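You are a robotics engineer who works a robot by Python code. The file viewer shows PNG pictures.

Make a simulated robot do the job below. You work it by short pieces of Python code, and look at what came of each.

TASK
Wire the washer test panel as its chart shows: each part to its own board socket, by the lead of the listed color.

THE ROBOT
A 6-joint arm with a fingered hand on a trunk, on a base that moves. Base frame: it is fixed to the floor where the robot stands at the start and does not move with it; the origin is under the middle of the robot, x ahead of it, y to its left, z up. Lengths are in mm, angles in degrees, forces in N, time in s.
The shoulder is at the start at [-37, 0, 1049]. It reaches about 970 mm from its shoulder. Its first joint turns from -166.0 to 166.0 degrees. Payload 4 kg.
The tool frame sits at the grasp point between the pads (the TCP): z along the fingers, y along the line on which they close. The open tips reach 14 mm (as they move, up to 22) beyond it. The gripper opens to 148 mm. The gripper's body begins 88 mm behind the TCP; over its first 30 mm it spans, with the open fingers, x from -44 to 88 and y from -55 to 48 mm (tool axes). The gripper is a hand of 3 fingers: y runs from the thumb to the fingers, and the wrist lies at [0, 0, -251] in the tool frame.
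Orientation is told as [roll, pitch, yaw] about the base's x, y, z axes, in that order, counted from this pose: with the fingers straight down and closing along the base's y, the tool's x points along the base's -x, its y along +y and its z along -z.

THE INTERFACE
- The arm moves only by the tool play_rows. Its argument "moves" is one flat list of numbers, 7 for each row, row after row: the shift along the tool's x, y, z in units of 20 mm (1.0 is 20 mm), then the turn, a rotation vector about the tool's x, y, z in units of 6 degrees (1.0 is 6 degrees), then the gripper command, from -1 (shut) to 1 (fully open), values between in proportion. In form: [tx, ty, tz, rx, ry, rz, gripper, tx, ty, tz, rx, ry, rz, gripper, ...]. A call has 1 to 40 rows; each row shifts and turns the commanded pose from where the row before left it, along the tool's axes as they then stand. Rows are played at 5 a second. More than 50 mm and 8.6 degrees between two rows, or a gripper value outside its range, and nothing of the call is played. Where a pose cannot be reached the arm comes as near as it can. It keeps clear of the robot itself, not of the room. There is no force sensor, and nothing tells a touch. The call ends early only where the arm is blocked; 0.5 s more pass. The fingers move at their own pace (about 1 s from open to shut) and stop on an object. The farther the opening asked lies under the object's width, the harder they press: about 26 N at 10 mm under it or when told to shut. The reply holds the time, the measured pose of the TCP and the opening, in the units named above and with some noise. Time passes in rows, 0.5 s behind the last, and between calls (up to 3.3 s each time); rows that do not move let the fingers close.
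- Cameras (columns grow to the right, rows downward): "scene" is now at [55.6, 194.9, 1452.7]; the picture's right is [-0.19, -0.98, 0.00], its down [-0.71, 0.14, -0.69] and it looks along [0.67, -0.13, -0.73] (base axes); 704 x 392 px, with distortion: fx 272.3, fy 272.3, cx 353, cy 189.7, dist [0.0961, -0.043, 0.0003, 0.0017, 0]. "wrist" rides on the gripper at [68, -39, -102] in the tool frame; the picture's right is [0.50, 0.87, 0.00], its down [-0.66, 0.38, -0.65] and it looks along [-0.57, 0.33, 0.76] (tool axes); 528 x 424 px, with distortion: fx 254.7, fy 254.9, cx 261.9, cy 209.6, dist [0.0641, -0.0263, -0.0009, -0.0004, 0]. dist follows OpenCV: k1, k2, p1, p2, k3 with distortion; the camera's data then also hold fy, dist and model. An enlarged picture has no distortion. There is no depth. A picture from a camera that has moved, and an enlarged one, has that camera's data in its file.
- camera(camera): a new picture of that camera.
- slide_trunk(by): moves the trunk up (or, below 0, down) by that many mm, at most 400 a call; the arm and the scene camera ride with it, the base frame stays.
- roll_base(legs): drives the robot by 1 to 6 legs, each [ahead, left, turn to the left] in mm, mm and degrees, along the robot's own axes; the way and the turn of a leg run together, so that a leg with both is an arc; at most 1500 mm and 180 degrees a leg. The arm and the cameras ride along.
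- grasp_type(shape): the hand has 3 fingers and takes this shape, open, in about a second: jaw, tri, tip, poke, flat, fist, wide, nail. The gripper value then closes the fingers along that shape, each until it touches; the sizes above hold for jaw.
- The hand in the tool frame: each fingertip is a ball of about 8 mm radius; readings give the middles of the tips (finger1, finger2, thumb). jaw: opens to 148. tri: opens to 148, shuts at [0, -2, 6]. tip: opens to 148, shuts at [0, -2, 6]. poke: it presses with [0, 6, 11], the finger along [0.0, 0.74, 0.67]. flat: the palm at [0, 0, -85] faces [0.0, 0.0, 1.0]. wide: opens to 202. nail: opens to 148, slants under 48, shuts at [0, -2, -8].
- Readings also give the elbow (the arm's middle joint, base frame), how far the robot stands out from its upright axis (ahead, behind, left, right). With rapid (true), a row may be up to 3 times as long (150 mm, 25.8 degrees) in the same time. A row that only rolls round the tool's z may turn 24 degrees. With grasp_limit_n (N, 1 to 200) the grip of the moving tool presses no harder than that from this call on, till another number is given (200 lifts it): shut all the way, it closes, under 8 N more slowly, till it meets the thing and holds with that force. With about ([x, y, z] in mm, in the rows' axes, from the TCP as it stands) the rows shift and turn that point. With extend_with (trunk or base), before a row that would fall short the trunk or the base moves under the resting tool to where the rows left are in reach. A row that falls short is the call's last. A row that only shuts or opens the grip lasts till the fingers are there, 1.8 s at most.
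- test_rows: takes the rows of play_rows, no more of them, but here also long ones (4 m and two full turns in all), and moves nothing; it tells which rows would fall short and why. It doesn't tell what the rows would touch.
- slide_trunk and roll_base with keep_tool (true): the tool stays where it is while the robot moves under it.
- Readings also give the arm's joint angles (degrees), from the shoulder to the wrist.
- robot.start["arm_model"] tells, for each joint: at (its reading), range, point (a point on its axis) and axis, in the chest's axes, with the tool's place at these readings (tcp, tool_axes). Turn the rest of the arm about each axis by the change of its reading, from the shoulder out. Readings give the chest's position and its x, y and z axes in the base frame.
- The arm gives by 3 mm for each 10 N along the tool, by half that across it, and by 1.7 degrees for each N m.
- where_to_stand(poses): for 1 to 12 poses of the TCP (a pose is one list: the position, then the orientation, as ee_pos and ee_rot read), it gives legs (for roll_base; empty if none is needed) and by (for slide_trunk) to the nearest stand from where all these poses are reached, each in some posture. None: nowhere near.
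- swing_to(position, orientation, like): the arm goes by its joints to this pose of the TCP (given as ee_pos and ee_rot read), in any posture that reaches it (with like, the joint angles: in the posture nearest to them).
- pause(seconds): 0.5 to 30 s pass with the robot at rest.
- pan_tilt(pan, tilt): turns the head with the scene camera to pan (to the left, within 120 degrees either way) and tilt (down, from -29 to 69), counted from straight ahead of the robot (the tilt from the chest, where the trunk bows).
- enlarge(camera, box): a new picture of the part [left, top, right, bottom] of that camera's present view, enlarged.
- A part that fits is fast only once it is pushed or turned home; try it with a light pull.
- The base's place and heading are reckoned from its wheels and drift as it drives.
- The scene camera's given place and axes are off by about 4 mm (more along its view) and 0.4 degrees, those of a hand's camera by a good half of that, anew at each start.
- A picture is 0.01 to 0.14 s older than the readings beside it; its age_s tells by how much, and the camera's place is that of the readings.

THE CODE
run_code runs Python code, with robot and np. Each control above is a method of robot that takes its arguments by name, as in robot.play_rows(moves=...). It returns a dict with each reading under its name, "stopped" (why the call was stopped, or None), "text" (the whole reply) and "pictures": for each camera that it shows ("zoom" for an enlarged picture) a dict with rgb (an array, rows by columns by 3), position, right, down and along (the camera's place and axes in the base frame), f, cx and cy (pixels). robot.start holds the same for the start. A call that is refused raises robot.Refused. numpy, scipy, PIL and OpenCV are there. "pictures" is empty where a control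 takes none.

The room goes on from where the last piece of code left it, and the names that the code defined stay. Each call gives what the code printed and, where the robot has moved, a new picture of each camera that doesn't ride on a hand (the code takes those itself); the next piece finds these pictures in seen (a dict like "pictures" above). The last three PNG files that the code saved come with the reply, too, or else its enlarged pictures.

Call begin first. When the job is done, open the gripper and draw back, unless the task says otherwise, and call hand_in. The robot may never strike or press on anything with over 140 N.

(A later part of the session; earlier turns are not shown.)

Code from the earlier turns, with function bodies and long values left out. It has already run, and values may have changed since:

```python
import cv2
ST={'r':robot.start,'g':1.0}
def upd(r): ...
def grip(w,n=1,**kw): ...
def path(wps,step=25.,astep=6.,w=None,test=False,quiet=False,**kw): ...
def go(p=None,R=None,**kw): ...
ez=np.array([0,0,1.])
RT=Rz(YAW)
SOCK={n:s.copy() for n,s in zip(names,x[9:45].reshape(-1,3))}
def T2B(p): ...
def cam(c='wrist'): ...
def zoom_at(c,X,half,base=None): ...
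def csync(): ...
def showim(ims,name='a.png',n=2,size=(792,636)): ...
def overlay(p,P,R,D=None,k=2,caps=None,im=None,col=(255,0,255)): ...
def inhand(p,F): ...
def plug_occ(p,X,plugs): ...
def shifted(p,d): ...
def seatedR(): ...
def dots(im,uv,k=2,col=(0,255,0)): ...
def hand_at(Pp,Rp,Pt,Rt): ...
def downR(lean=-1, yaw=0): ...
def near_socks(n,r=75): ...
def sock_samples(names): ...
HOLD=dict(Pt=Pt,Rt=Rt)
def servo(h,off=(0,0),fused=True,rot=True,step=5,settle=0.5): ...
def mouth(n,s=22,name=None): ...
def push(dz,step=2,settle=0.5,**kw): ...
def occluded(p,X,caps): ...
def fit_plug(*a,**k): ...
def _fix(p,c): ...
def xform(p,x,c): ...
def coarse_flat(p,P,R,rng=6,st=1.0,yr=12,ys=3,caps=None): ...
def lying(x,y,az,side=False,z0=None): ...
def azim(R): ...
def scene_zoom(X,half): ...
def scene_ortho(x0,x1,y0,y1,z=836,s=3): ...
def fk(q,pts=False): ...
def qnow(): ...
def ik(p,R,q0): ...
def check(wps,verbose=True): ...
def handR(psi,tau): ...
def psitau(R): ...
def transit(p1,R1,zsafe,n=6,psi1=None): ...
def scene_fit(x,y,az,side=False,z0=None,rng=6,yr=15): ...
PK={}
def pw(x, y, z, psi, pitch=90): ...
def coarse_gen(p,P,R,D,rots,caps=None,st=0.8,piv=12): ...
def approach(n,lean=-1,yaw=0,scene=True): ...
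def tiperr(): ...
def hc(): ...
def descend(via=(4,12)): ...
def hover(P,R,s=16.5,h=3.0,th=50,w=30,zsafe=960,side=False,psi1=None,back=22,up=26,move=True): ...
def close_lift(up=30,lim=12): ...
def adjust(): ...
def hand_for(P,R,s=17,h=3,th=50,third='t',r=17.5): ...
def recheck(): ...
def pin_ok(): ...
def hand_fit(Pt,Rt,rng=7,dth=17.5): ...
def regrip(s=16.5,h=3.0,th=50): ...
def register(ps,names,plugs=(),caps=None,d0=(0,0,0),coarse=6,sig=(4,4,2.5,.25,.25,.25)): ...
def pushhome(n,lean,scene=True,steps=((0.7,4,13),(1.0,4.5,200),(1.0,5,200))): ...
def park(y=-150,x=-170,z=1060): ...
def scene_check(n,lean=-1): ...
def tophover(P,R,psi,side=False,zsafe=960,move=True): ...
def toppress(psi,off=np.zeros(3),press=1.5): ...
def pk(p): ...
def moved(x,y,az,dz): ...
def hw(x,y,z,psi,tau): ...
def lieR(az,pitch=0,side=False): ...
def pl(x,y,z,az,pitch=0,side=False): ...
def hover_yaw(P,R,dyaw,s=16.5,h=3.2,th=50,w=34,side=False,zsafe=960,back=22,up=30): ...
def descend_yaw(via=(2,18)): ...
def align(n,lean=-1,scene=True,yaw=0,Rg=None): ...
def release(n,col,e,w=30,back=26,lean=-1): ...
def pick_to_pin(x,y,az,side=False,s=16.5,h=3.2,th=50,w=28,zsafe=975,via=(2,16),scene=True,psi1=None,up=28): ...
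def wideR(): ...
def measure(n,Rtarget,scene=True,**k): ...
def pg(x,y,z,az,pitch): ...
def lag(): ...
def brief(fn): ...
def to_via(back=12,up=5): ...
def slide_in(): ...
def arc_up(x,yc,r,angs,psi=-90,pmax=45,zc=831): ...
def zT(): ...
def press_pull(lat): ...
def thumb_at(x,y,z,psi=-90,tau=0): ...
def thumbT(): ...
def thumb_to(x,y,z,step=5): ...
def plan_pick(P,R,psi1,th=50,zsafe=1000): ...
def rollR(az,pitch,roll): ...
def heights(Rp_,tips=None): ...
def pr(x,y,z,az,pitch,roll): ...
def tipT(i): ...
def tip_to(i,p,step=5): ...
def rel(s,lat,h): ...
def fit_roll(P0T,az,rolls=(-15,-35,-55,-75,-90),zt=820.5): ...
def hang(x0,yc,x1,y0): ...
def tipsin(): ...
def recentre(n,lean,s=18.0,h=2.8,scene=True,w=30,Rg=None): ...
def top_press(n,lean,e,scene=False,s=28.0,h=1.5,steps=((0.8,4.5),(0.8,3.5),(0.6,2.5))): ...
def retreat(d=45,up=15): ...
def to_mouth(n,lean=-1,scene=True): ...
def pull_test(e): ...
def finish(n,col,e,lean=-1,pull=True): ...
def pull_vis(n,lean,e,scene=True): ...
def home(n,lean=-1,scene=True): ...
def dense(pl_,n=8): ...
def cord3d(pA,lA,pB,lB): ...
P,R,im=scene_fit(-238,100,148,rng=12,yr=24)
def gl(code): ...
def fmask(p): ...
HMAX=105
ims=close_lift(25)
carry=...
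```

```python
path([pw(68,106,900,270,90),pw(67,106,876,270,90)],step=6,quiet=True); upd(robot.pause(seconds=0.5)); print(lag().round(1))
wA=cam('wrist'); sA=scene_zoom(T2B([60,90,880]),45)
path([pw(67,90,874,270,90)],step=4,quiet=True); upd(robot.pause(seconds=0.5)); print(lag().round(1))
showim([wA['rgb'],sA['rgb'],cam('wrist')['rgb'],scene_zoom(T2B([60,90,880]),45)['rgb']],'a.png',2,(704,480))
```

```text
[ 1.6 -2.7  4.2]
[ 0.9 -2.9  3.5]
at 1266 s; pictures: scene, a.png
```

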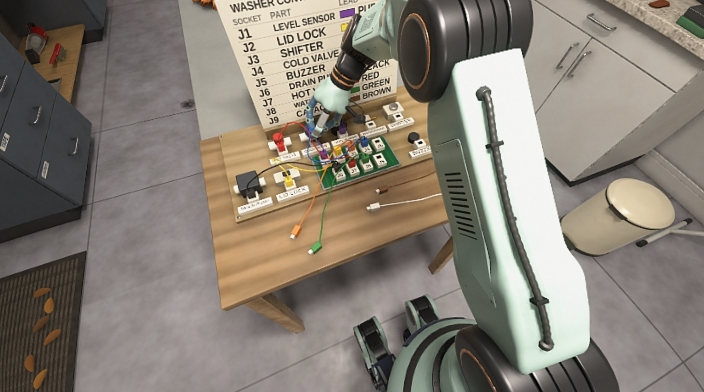

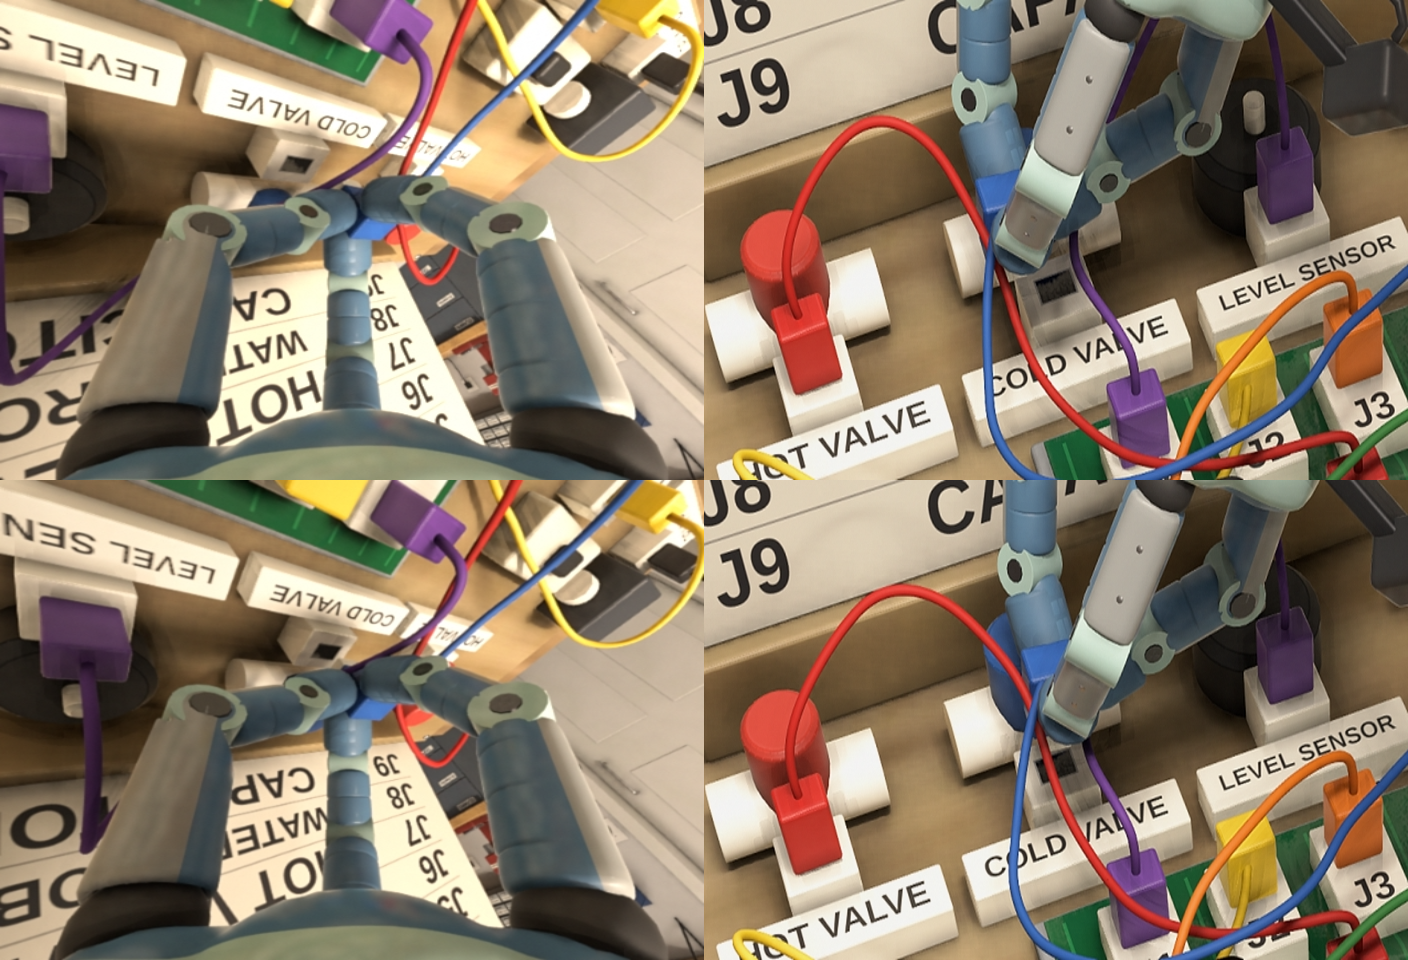

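```python
print(ST['r']['fingertips'], zT().round(1))
ims=hand_fit(HOLD['Pt'],HOLD['Rt'],rng=8,dth=30)
showim(ims+[scene_zoom(T2B([66,90,885]),25)['rgb']],'a.png',2,(704,520))
```

```text
[[12.7, 4.4, 4.0], [-12.0, 4.1, 3.6], [0.6, -8.0, 1.5]] [ 66.4  77.8 897.6]
in hand [-1.2 -1.  22.6] theta 62.3 a [ 0.  -0.5  0.9] n [-1. -0.  0.] [0.72] [102] 
  tips in plug [[-18.9, -14.1, 3.8], [-19.2, 10.6, 4.3], [-15.4, -2.0, 16.0]]
at 1266 s; pictures: a.png
```

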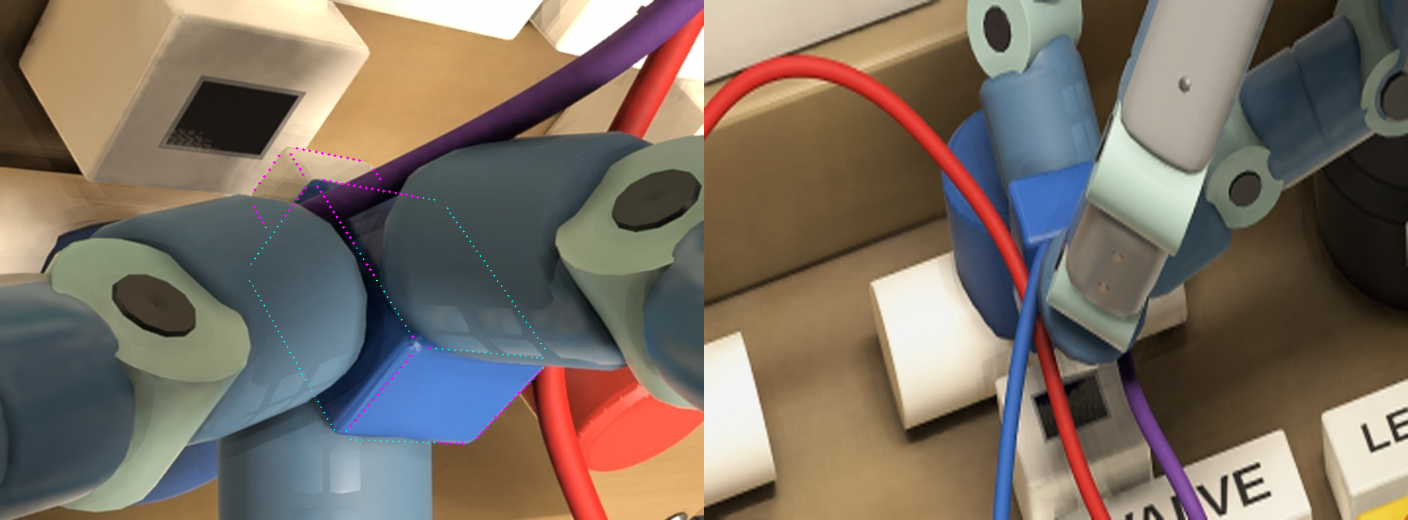

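```python
ST['sock']='COLD'; ST['dw']=RT@np.array([-1,0.5,2.0]); csync()
measure('COLD',downR(-1),True,coarse=6); hc(); print(tiperr())
```

```text
wrist: reg [-2.2  0.4 -0. ] n120 inl1.00 | plug Pt [-1.2 -1.1 22.4] [0.69] [104] rel [-2.4  1.2 21.3] ang [ 3.9 -0.  -1. ]
   scene: reg [ 5.8 -2.5 -2. ] n39 inl0.67 | [0.64, 0.41] [103, 118] toward cam 2.55 rel [-3.6 -0.5 22.7] ang [ 4.5 -0.1 -1. ]
   hand-cmd [-2.1  0.3 -0. ] tips [[12.7, 4.4, 4.0], [-12.0, 4.1, 3.6], [0.6, -8.0, 1.5]]
[-3.6  0.2 13.9]
at 1266 s; pictures: a.png
```

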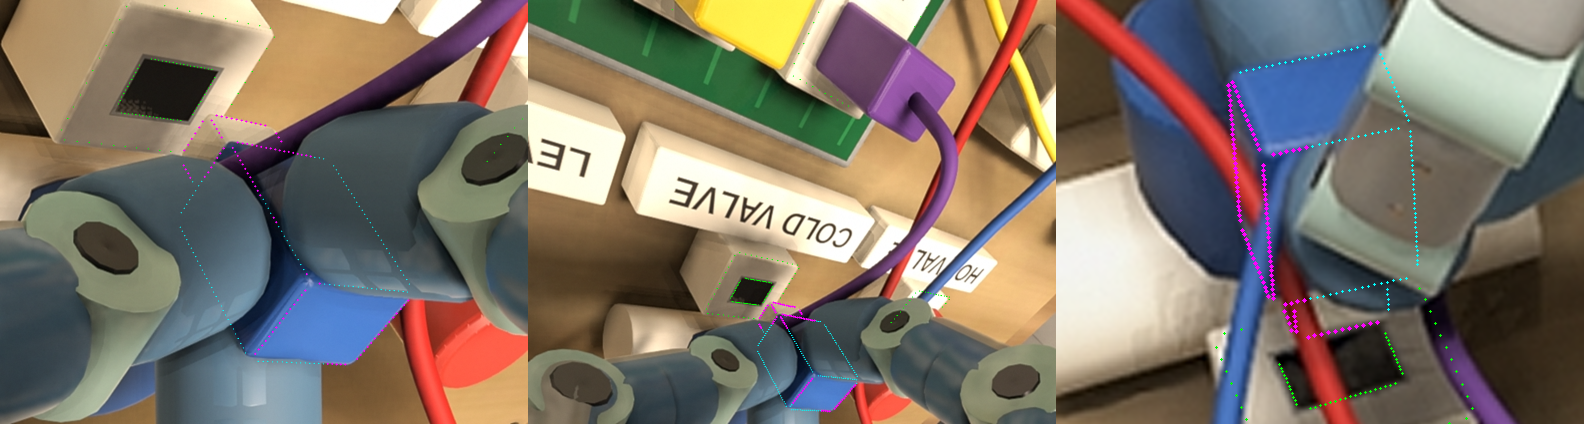

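```python
servo(12.0,rot=True,step=3)
measure('COLD',downR(-1),True,coarse=2.5); hc(); print(tiperr()); tipsin()
servo(10.0,rot=False,step=2)
measure('COLD',downR(-1),True,coarse=2.5); hc(); print(tiperr())
im,zq=mouth('COLD'); showim([im,zq['rgb']],'m.png',2,(660,530))
```

```text
wrist: reg [-2.9 -0.6  1.4] n64 inl0.89 | plug Pt [-1.2 -1.1 22.4] [0.72] [105] rel [ 0.2  0.8 11.4] ang [-0.8  0.1 -0.3]
   scene: reg [ 5.7 -2.4 -2. ] n19 inl0.89 | [0.7, 0.41] [105, 108] toward cam 0.68 rel [-0.1  0.4 11.8] ang [ 0.4 -0.1  0.1]
   hand-cmd [-1.  -0.7  1. ] tips [[12.7, 4.4, 4.0], [-12.0, 4.1, 3.6], [0.6, -8.0, 1.5]]
[-0.1  0.4  3. ]
   tips in plug [[-18.8, -13.9, 3.7], [-19.1, 10.8, 4.1], [-15.3, -1.8, 15.8]]
wrist: reg [-3.9 -1.6  2.7] n24 inl0.96 | plug Pt [-1.2 -1.1 22.4] [0.69] [107] rel [-1.1  0.  10.4] ang [-0.9 -0.  -0.5]
   scene: reg [ 5.7 -3.2 -2. ] n19 inl0.89 | [0.61, 0.34] [105, 109] toward cam 0.60 rel [-1.4 -0.3 10.8] ang [-0.  -0.2  0. ]
   hand-cmd [-1.3 -0.3  0.9] tips [[12.7, 4.4, 4.0], [-12.0, 4.1, 3.6], [0.6, -8.0, 1.5]]
[-1.3 -0.3  2. ]
at 1269 s; pictures: scene, a.png, m.png
```

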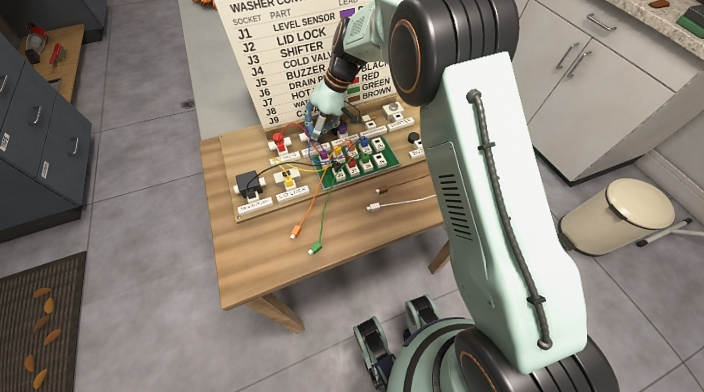

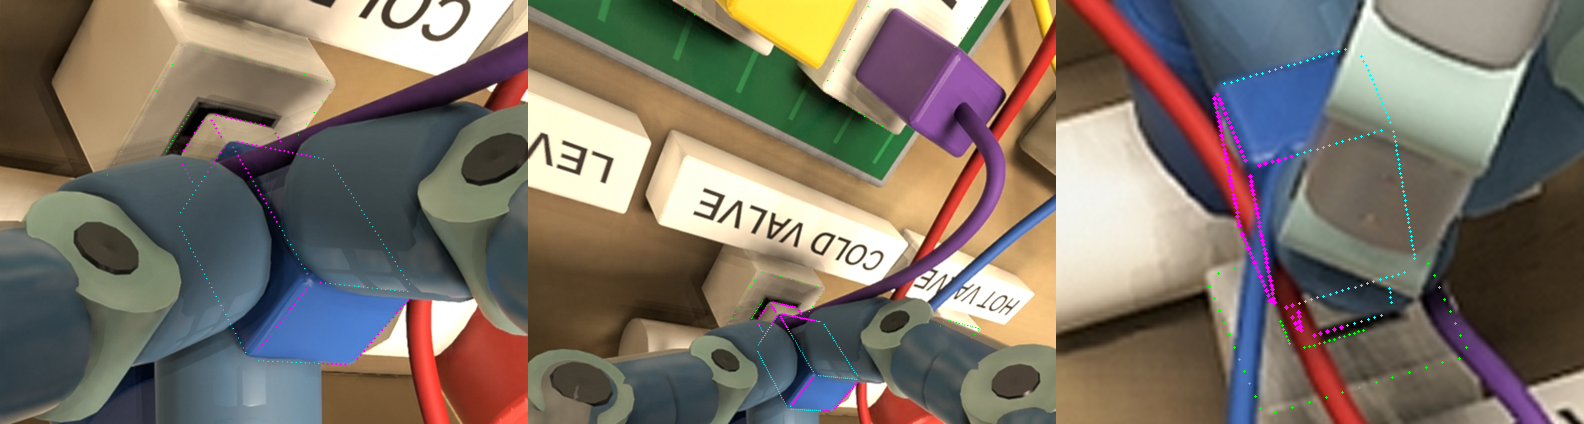

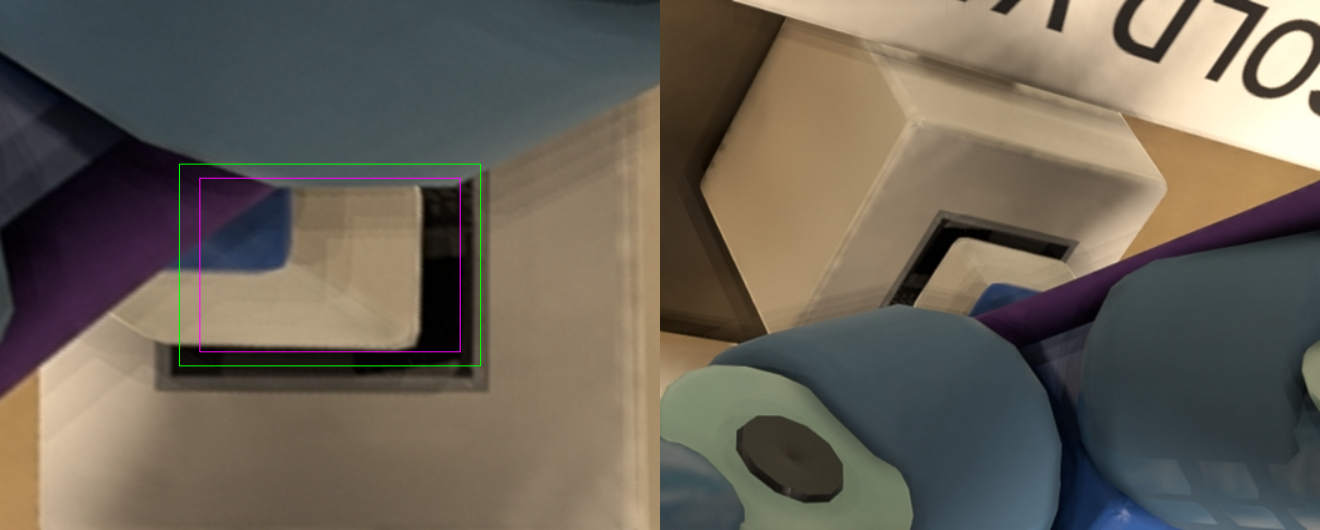

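```python
go(ST['cp']+RT@np.array([0.1,0,-3.0]),None,step=1.2,quiet=True); upd(robot.pause(seconds=0.5)); print(zT().round(1))
measure('COLD',downR(-1),False,coarse=2,show=False); hc()
im1,zq=mouth('COLD')
ST['g']=-1.0
go(ST['cp']+RT@np.array([0,0.9,-4.0]),None,step=1.5,quiet=True,grasp_limit_n=14); upd(robot.pause(seconds=0.5)); print(zT().round(1))
measure('COLD',downR(-1),True,coarse=2); e=hc(); tipsin()
im,zq=mouth('COLD'); showim([im1,im],'m.png',2,(660,530))
```

```text
[ 68.6  81.4 882.1]
wrist: reg [-4.5 -2.6  2.5] n21 inl0.81 | plug Pt [-1.1 -0.6 22.4] [0.52] [91] rel [-1.   0.4  8. ] ang [1.2 0.6 1.8]
   corrected rel [-1.8 -0.7  9. ] d 1.66
   hand-cmd [-1.4 -0.5  1.2] tips [[12.7, 4.4, 4.0], [-12.0, 4.1, 3.6], [0.6, -8.0, 1.5]]
[ 70.1  79.7 879.2]
wrist: reg [-4.5 -3.5  3.2] n0 inl0.00 | plug Pt [-0.8 -0.1 22.3] [0.68] [76] rel [-1.  -1.   7.5] ang [2.3 1.1 2.6]
   scene: reg [ 5.7 -3.2 -1.9] n12 inl0.67 | [0.59, 0.32] [74, 102] toward cam -1.24 rel [-0.4 -0.3  6.7] ang [2.  0.9 2. ]
   hand-cmd [-1.1 -3.2  4.5] tips [[11.8, 4.4, 4.6], [-12.0, 4.1, 3.6], [-0.7, -6.9, 2.2]]
   tips in plug [[-17.7, -13.2, 2.7], [-19.1, 10.5, 4.5], [-15.5, -1.2, 14.6]]
at 1272 s; pictures: scene, a.png, m.png
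```

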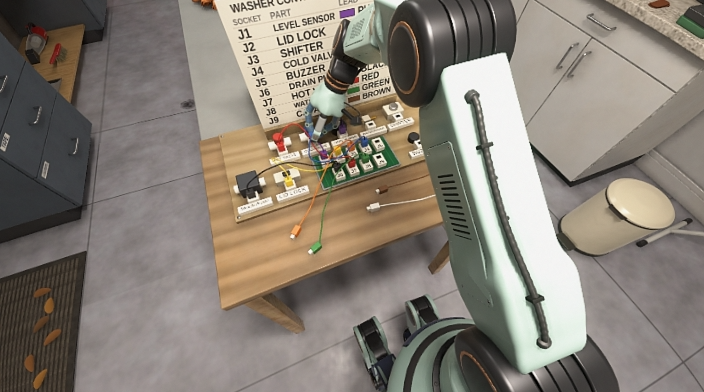

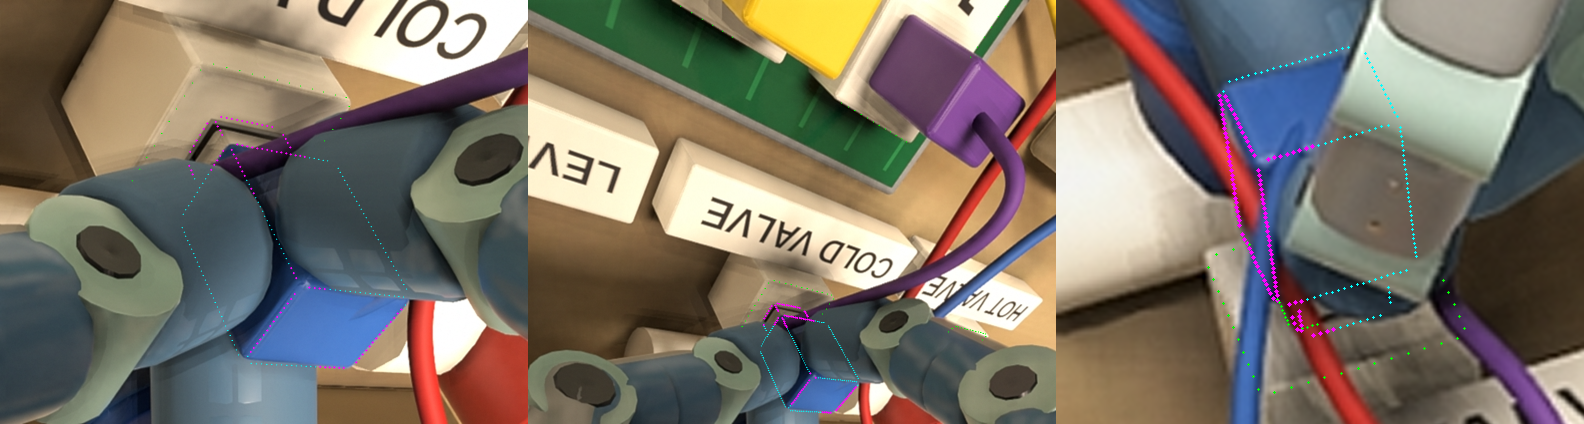

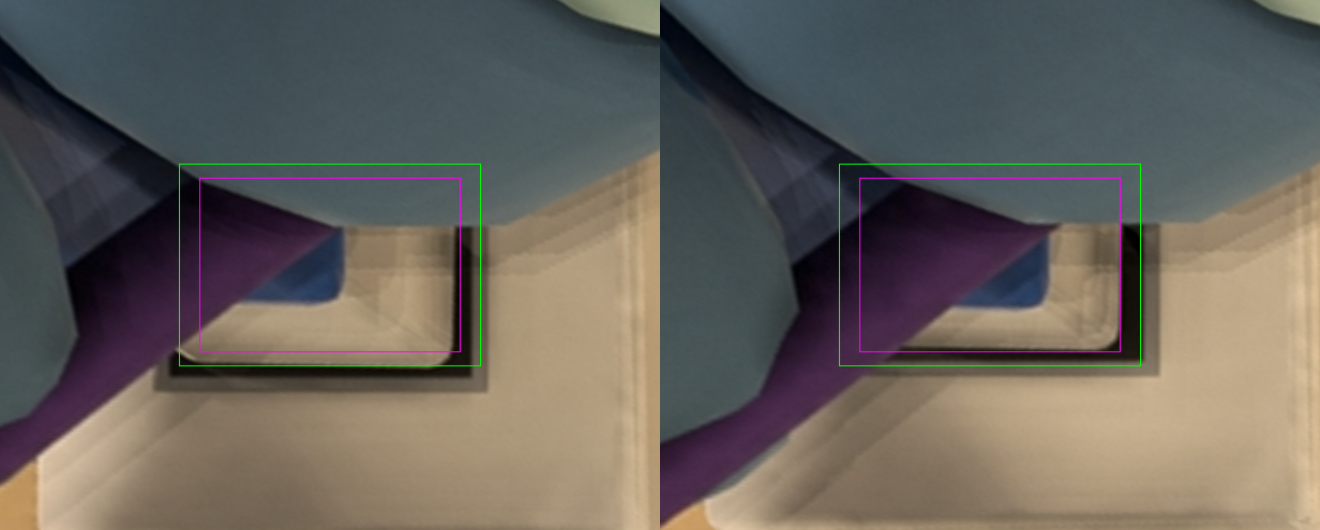

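```python
for d in ((0,1.5,-3.5),(0,1.3,-3.0)):
    go(ST['cp']+RT@np.array(d),None,step=1.5,quiet=True,grasp_limit_n=200); upd(robot.pause(seconds=0.5)); print(zT().round(1))
    measure('COLD',downR(-1),True,coarse=2); e=hc(); tipsin()
    if e[2]>7.5: break
im,zq=mouth('COLD'); showim([im,zq['rgb']],'m.png',2,(660,530))
```

```text
[ 71.4  79.7 878.5]
wrist: reg [-4.1 -2.8  4. ] n21 inl0.76 | plug Pt [ 0.   0.4 21.4] [0.76] [70] rel [-1.9 -0.4  6.7] ang [3.7 0.7 1.9]
   scene: reg [ 5.7 -3.1 -2. ] n0 inl0.00 | [0.76, 0.34] [72, 107] toward cam -0.93 rel [-1.6  0.3  6.1] ang [4.  1.2 2.7]
   hand-cmd [-1.2 -4.   6.1] tips [[11.8, 4.4, 4.6], [-12.0, 2.9, 3.4], [0.6, -6.1, 0.5]]
   tips in plug [[-16.8, -12.2, 2.5], [-17.8, 11.5, 5.2], [-16.7, -1.4, 14.1]]
[ 69.8  80.9 877.7]
wrist: reg [-3.  -1.9  2.9] n17 inl0.82 | plug Pt [ 0.4  0.1 21.1] [0.74] [73] rel [-2.   0.8  4.8] ang [3.2 0.9 2.1]
   scene: reg [ 5.8 -3.1 -2. ] n0 inl0.00 | [0.68, 0.25] [75, 99] toward cam 2.14 rel [-3.  -0.7  6. ] ang [2.5 1.4 2. ]
   hand-cmd [-0.9 -3.9  7. ] tips [[11.8, 4.4, 4.6], [-12.0, 2.9, 3.4], [0.6, -6.1, 0.5]]
   tips in plug [[-16.5, -12.0, 2.4], [-17.7, 11.7, 5.1], [-16.3, -1.2, 14.0]]
at 1274 s; pictures: scene, a.png, m.png
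```

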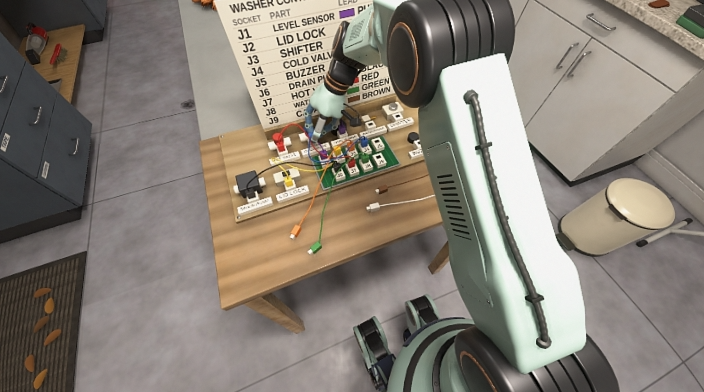

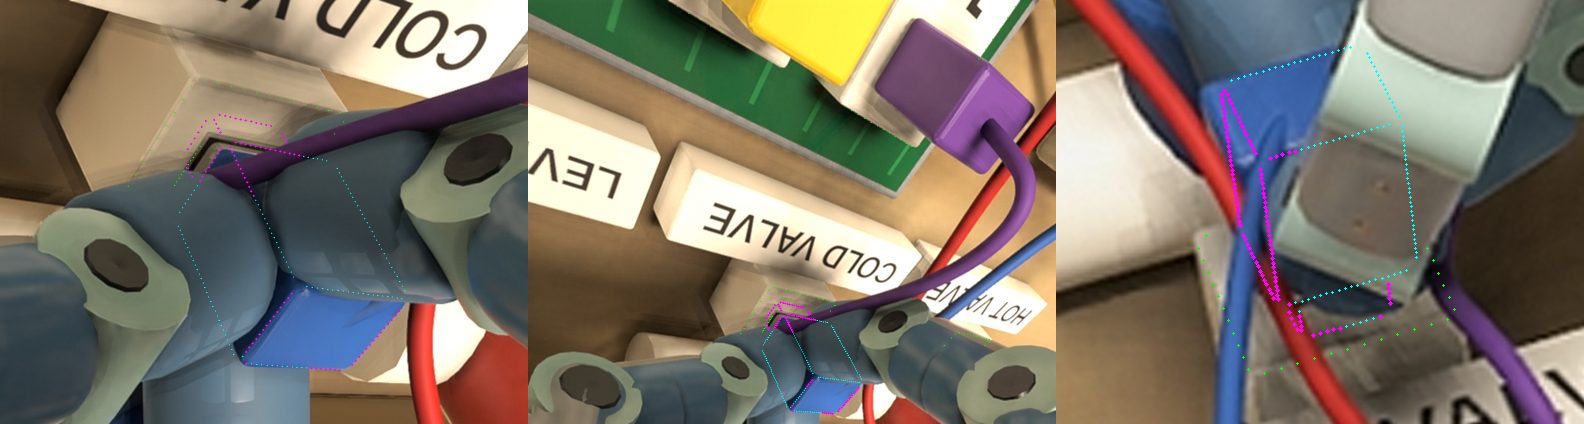

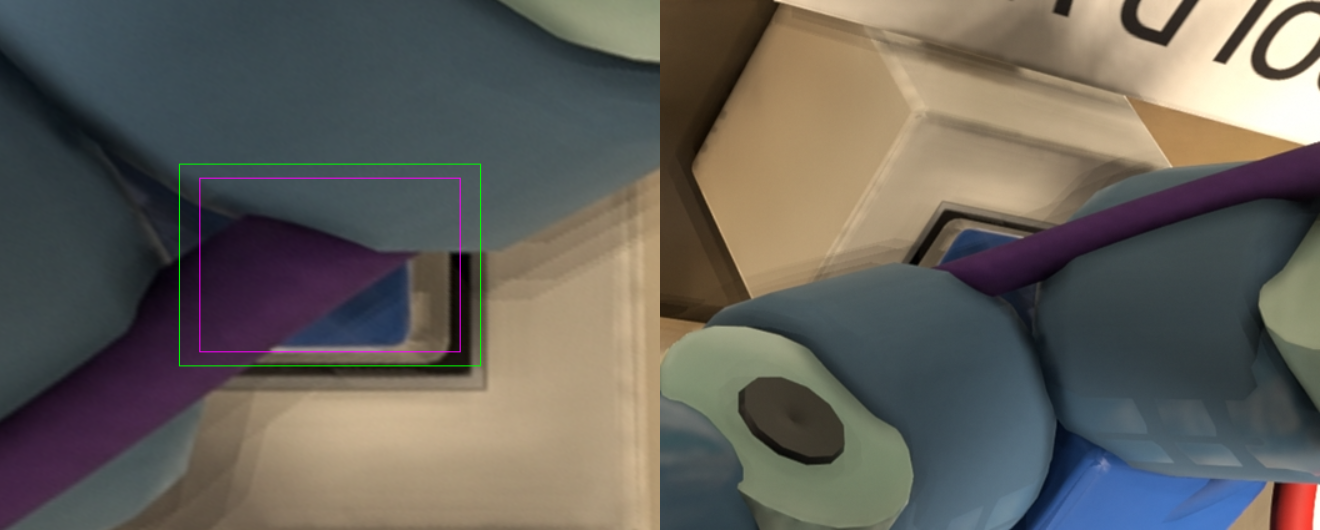

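```python
import inspect
for f in (top_press,finish,retreat,release,home,pull_vis,to_mouth):
    try:
        brief(f)
    except Exception as ex_:
        print(f.__name__,ex_)
print(ST)
```

```text
{'r': {'stopped': None, 'text': 'time_s: 1274.4\nee_pos: [741.4, 287.8, 877.7]\nee_rot: [27.0, -0.5, 4.8]\ngripper_width: 14.4\nshape: jaw\nfingertips: [[11.8, 4.4, 4.6], [-12.0, 2.9, 3.4], [0.6, -6.1, 0.5]]\njoint angles: [3.0, 39.1, 0.0, 75.1, 31.9, 60.6, -110.0]\nelbow: [442.1, 164.4, 1263.6]\ntrunk travel left (down, up): [-203.0, 114.0]\nrobot x, y, heading: [170.1, 156.3, 5.0]\nstands out: [633.0, 309.0, 351.0, 260.0]\nchest position: [103.8, 148.4, 1056.0]\nchest axes: [[0.9804, 0.0857, -0.1775], [-0.087, 0.9962, 0.0006], [0.1769, 0.0148, 0.9841]]\nhead pan, tilt: [-21.9, 57.9]', 'time_s': 1274.4, 'ee_pos': [741.4, 287.8, 877.7], 'ee_rot': [27.0, -0.5, 4.8], 'gripper_width': 14.4, 'shape': 'jaw', 'fingertips': [[11.8, 4.4, 4.6], [-12.0, 2.9, 3.4], [0.6, -6.1, 0.5]], 'joint angles': [3.0, 39.1, 0.0, 75.1, 31.9, 60.6, -110.0], 'elbow': [442.1, 164.4, 1263.6], 'trunk travel left (down, up)': [-203.0, 114.0], 'robot x, y, heading': [170.1, 156.3, 5.0], 'stands out': [633.0, 309.0, 351.0, 260.0], 'chest position': [103.8, 148.4, 1056.0], 'chest axes': [[0.9804, 0.0857, -0.1775], [-0.087, 0.9962, 0.0006], [0.1769, 0.0148, 0.9841]], 'head pan, tilt': [-21.9, 57.9], 'pictures': {}}, 'g': -1.0, 'cp': array([738.5, 290.2, 872.9]), 'cR': array([[-1. , -0.1, -0. ],
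       [-0.1,  0.9,  0.5],
       [-0. ,  0.5, -0.9]]), 'dw': array([-2.8, -2.1,  2.9]), 'sock': 'COLD', 'maskhole': False}
at 1274 s; pictures: none, as the robot has not moved
```

```python
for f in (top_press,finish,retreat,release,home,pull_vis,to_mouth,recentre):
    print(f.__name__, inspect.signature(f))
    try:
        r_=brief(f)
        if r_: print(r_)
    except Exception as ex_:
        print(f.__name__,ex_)
im,zq=mouth('COLD')
print(zq)
showim([im],'m.png',1,700) if True else None
```

```text
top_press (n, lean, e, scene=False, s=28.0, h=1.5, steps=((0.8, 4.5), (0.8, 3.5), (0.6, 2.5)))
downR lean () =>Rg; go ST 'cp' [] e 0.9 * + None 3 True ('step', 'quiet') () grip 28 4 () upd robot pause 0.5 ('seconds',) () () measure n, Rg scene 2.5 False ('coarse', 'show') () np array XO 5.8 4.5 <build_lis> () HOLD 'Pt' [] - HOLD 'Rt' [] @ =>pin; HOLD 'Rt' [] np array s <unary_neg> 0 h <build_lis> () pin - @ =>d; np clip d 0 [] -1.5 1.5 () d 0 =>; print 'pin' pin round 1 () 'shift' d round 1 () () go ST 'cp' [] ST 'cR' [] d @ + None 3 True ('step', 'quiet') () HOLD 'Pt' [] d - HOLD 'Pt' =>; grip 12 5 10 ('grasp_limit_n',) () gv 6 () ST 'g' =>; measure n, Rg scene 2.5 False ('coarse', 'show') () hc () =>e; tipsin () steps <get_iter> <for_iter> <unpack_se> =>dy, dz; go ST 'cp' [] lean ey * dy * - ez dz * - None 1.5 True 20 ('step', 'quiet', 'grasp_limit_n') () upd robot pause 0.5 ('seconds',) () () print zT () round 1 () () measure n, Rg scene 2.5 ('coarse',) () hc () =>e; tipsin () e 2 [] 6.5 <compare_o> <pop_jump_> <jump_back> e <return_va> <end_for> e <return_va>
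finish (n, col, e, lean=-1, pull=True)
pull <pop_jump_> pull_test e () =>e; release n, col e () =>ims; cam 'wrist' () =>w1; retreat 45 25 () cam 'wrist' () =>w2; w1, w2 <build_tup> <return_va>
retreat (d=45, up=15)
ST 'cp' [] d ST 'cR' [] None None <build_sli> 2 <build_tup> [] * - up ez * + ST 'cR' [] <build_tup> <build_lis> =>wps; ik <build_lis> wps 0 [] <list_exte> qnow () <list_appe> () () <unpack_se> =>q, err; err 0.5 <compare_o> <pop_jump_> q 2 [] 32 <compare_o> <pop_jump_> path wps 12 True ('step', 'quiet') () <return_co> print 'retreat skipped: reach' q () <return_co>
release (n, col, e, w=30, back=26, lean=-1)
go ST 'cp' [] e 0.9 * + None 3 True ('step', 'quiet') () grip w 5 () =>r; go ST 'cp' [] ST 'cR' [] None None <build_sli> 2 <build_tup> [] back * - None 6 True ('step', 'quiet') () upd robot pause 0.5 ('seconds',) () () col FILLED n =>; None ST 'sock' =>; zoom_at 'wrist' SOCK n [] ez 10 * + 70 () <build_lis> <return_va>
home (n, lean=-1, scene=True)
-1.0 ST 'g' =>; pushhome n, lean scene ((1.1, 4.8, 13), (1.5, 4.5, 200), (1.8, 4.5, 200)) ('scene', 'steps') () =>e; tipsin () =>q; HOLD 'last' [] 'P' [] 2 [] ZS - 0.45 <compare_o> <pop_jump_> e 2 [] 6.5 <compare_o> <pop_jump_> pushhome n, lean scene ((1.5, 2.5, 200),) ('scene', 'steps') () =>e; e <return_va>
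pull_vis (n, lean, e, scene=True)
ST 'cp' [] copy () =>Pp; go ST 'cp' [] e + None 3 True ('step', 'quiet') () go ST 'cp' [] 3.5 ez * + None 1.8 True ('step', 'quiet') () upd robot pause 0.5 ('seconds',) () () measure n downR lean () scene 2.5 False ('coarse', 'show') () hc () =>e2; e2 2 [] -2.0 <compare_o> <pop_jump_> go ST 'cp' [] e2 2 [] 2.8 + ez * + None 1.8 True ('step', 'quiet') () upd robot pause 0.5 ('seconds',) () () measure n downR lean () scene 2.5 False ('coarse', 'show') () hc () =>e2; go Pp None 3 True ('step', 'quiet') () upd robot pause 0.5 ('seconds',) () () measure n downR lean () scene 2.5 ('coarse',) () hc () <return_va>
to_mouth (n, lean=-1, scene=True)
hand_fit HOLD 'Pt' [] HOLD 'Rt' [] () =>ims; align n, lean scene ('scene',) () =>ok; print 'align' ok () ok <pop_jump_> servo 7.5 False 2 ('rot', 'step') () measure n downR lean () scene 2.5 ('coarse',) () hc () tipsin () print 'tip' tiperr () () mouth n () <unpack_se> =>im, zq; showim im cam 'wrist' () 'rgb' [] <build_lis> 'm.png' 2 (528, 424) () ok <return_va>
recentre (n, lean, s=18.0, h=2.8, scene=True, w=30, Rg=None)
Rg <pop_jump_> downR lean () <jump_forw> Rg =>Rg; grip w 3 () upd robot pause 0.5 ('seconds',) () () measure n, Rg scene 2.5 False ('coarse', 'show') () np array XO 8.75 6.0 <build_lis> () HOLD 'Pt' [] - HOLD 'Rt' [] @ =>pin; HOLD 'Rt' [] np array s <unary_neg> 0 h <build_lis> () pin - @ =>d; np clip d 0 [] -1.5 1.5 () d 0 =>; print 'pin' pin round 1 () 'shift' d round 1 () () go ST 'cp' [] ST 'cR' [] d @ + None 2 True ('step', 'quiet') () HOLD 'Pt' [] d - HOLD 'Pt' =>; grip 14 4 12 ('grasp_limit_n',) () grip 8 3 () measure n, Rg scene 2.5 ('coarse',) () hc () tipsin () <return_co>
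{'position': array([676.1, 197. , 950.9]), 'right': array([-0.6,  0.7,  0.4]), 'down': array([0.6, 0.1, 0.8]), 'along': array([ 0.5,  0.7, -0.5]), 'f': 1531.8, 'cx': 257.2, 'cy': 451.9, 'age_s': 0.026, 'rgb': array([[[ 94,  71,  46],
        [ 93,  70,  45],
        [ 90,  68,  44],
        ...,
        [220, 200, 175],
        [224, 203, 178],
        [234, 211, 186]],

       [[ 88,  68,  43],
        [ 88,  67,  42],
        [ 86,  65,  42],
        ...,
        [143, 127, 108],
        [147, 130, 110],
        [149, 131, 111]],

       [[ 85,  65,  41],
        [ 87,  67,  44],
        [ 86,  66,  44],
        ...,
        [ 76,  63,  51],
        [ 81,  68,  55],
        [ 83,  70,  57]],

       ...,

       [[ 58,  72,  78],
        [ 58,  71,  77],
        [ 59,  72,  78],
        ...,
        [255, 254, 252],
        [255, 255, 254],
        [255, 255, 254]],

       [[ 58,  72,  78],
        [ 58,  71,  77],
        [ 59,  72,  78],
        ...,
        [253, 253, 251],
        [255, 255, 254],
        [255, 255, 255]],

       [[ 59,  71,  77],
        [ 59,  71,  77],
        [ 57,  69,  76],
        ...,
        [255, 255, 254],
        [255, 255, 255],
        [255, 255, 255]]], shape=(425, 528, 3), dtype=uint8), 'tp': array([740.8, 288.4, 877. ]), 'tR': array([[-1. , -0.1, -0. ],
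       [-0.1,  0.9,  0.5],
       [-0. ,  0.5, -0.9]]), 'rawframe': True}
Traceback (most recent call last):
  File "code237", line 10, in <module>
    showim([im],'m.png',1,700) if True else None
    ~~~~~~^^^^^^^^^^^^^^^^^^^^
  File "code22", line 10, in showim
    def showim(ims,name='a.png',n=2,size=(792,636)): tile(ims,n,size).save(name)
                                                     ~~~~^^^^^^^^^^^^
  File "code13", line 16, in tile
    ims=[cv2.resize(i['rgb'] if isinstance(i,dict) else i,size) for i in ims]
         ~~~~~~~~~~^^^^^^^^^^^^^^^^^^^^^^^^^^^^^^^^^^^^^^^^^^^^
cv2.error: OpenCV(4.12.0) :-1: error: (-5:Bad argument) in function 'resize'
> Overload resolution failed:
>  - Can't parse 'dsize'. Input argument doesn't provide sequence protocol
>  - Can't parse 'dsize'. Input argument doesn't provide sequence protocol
at 1274 s; pictures: 2563_zoom.png
```

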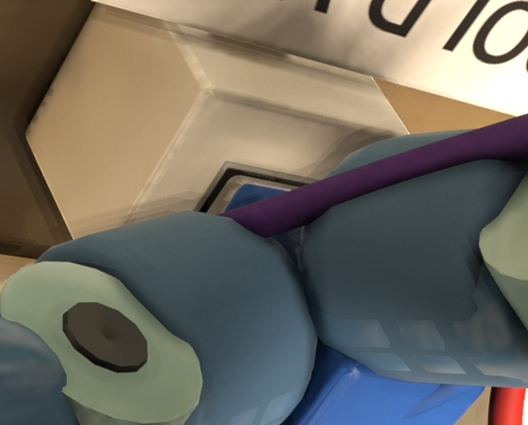

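```python
w=cam('wrist')
z=zoom_at('scene',SOCK['COLD']+ez*20,90)
showim([w,z],'m.png',2,(792,636))
print(e, hc())
```

```text
hand-cmd [-0.9 -3.9  7. ] tips [[11.8, 4.4, 4.6], [-12.0, 2.9, 3.4], [0.6, -6.1, 0.5]]
[-0.6 -3.9  7. ] [-0.6 -3.9  7. ]
at 1274 s; pictures: m.png
```

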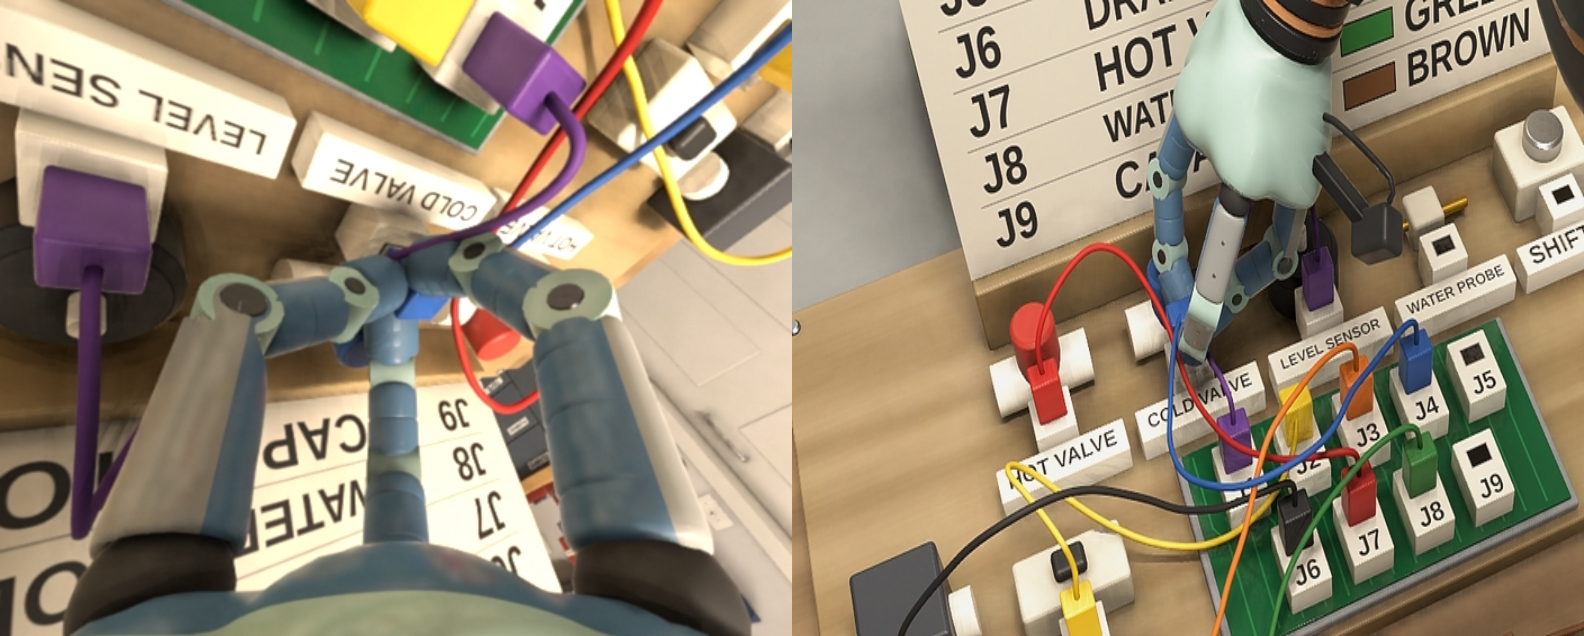

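```python
go(ST['cp']+e*0.9,None,step=3,quiet=True)
grip(21,4); upd(robot.pause(seconds=0.5))
print(zT(), ST['r']['gripper_width'], ST['r']['fingertips'])
hc()
im,zq=mouth('COLD')
w=cam('wrist')
z=zoom_at('wrist',SOCK['COLD']+ez*15,50)
showim([w,z],'m.png',2,(792,636))
```

```text
[ 69.2  80.4 878.3] 20.3 [[16.8, 8.8, 6.6], [-15.3, 11.1, 6.0], [-0.7, -18.6, 6.0]]
   hand-cmd [-0.1 -0.4  0.7] tips [[16.8, 8.8, 6.6], [-15.3, 11.1, 6.0], [-0.7, -18.6, 6.0]]
at 1277 s; pictures: scene, m.png
```

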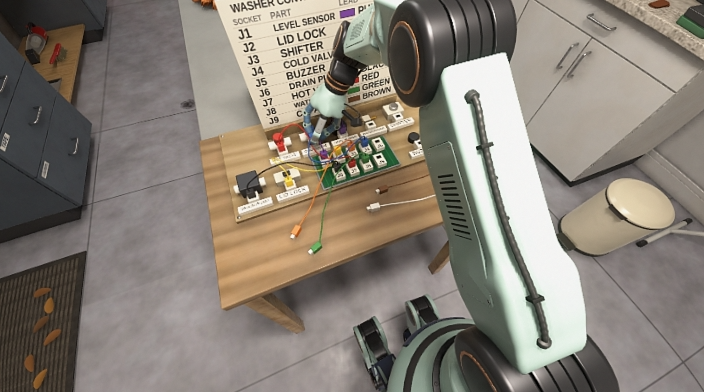

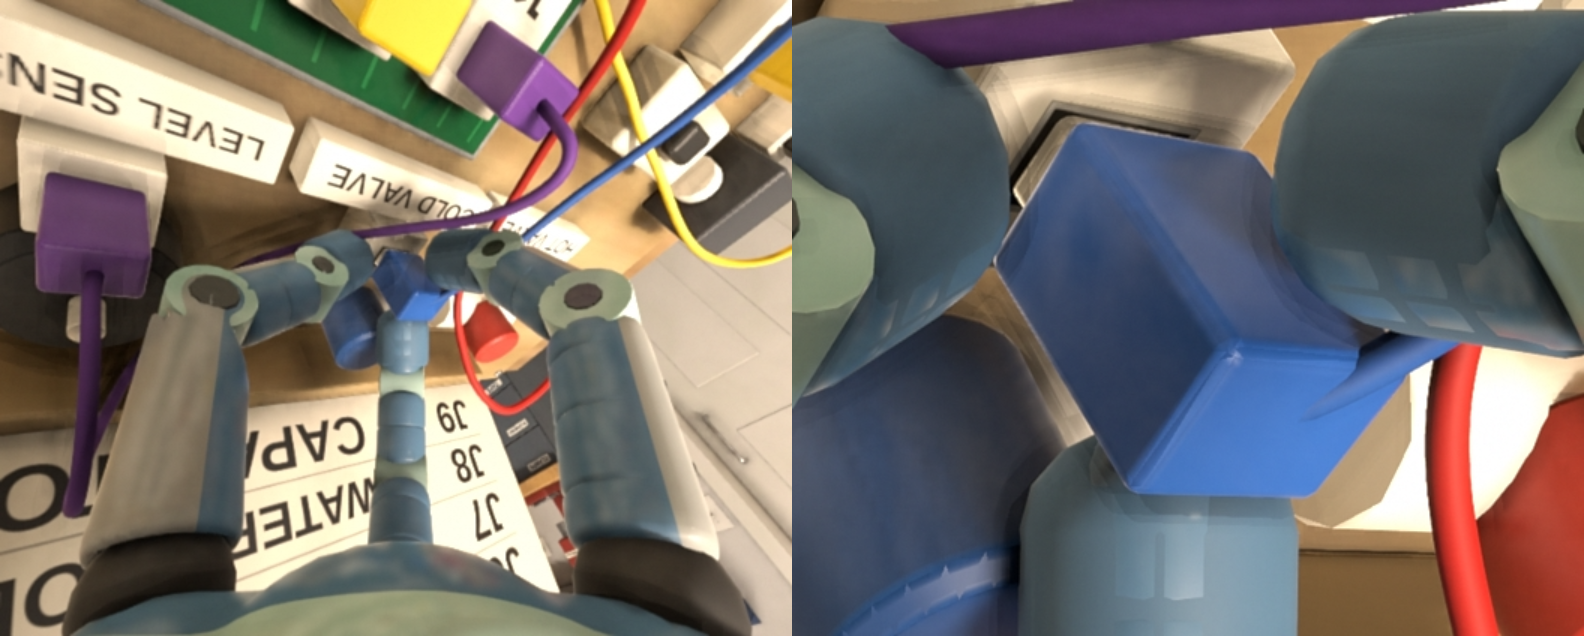

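```python
e=top_press('COLD',-1,np.zeros(3),scene=False)
im,zq=mouth('COLD')
w=cam('wrist')
showim([w,im],'m.png',2,(792,636))
```

```text
wrist: reg [-4.6 -1.8  1.9] n26 inl0.54 | plug Pt [-0.1  0.  20.9] [0.4] [183] rel [-5.5  0.3  5.3] ang [ 3.5 -1.3  1.4]
   corrected rel [-5.6  0.2  5.4] d 0.19
pin [-17.3   1.7   1.3] shift [ 1.5  4.  -9.8]
wrist: reg [-3.8 -1.4  2.2] n8 inl0.25 | plug Pt [-2.4 -4.3 29.6] [0.79] [102] rel [-2.4 -0.3  5.8] ang [ 0.4 -5.9 -2.6]
   corrected rel [-4.  -2.4  8.1] d 3.5
   hand-cmd [-1.7 -0.4  0.8] tips [[13.5, 6.6, 5.4], [-12.6, 8.4, 6.5], [-0.5, -14.4, 5.4]]
   tips in plug [[-28.0, -13.2, 1.8], [-25.2, 12.7, -1.4], [-17.2, 0.6, 19.9]]
[ 66.8  81.  887. ]
wrist: reg [-3.7 -0.5  2.6] n1 inl0.00 | plug Pt [-2.9 -4.6 29.8] [0.59] [78] rel [-1.6  0.2  4.3] ang [ 0.5 -6.6  0.7]
   corrected rel [-3.2 -1.9  6.5] d 3.5
   hand-cmd [-1.4 -0.6  3.9] tips [[12.7, 6.1, 4.8], [-12.0, 6.0, 5.7], [0.0, -8.7, 3.9]]
   tips in plug [[-28.6, -12.5, 1.4], [-25.1, 11.9, 1.4], [-21.5, -0.8, 15.2]]
[ 68.7  80.7 883.6]
wrist: reg [-3.3 -1.9  3.4] n0 inl0.00 | plug Pt [-2.7 -4.3 29.4] [0.64] [75] rel [-1.6 -0.4  3.1] ang [ 1.9 -5.9  0.8]
   corrected rel [-3.3 -2.5  5.4] d 3.5
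   hand-cmd [-1.3 -2.1  5.8] tips [[12.7, 6.1, 4.8], [-11.3, 6.1, 7.2], [0.0, -8.7, 3.9]]
   tips in plug [[-28.0, -12.8, 0.8], [-23.5, 10.9, 0.2], [-21.3, -0.9, 14.8]]
[ 67.4  80.8 883.3]
wrist: reg [-3.2 -1.3  3.7] n0 inl0.00 | plug Pt [-3.  -4.4 29.3] [0.55] [65] rel [-1.1  0.1  0.9] ang [-1.6 -6.2  0.3]
   corrected rel [-2.7 -2.   3.1] d 3.5
   hand-cmd [-1.  -2.1  6. ] tips [[12.7, 6.1, 4.8], [-12.2, 5.9, 6.0], [0.0, -8.7, 3.9]]
   tips in plug [[-28.0, -12.9, 2.5], [-24.3, 11.8, 2.2], [-20.4, -1.0, 16.0]]
at 1287 s; pictures: scene, a.png, m.png
```

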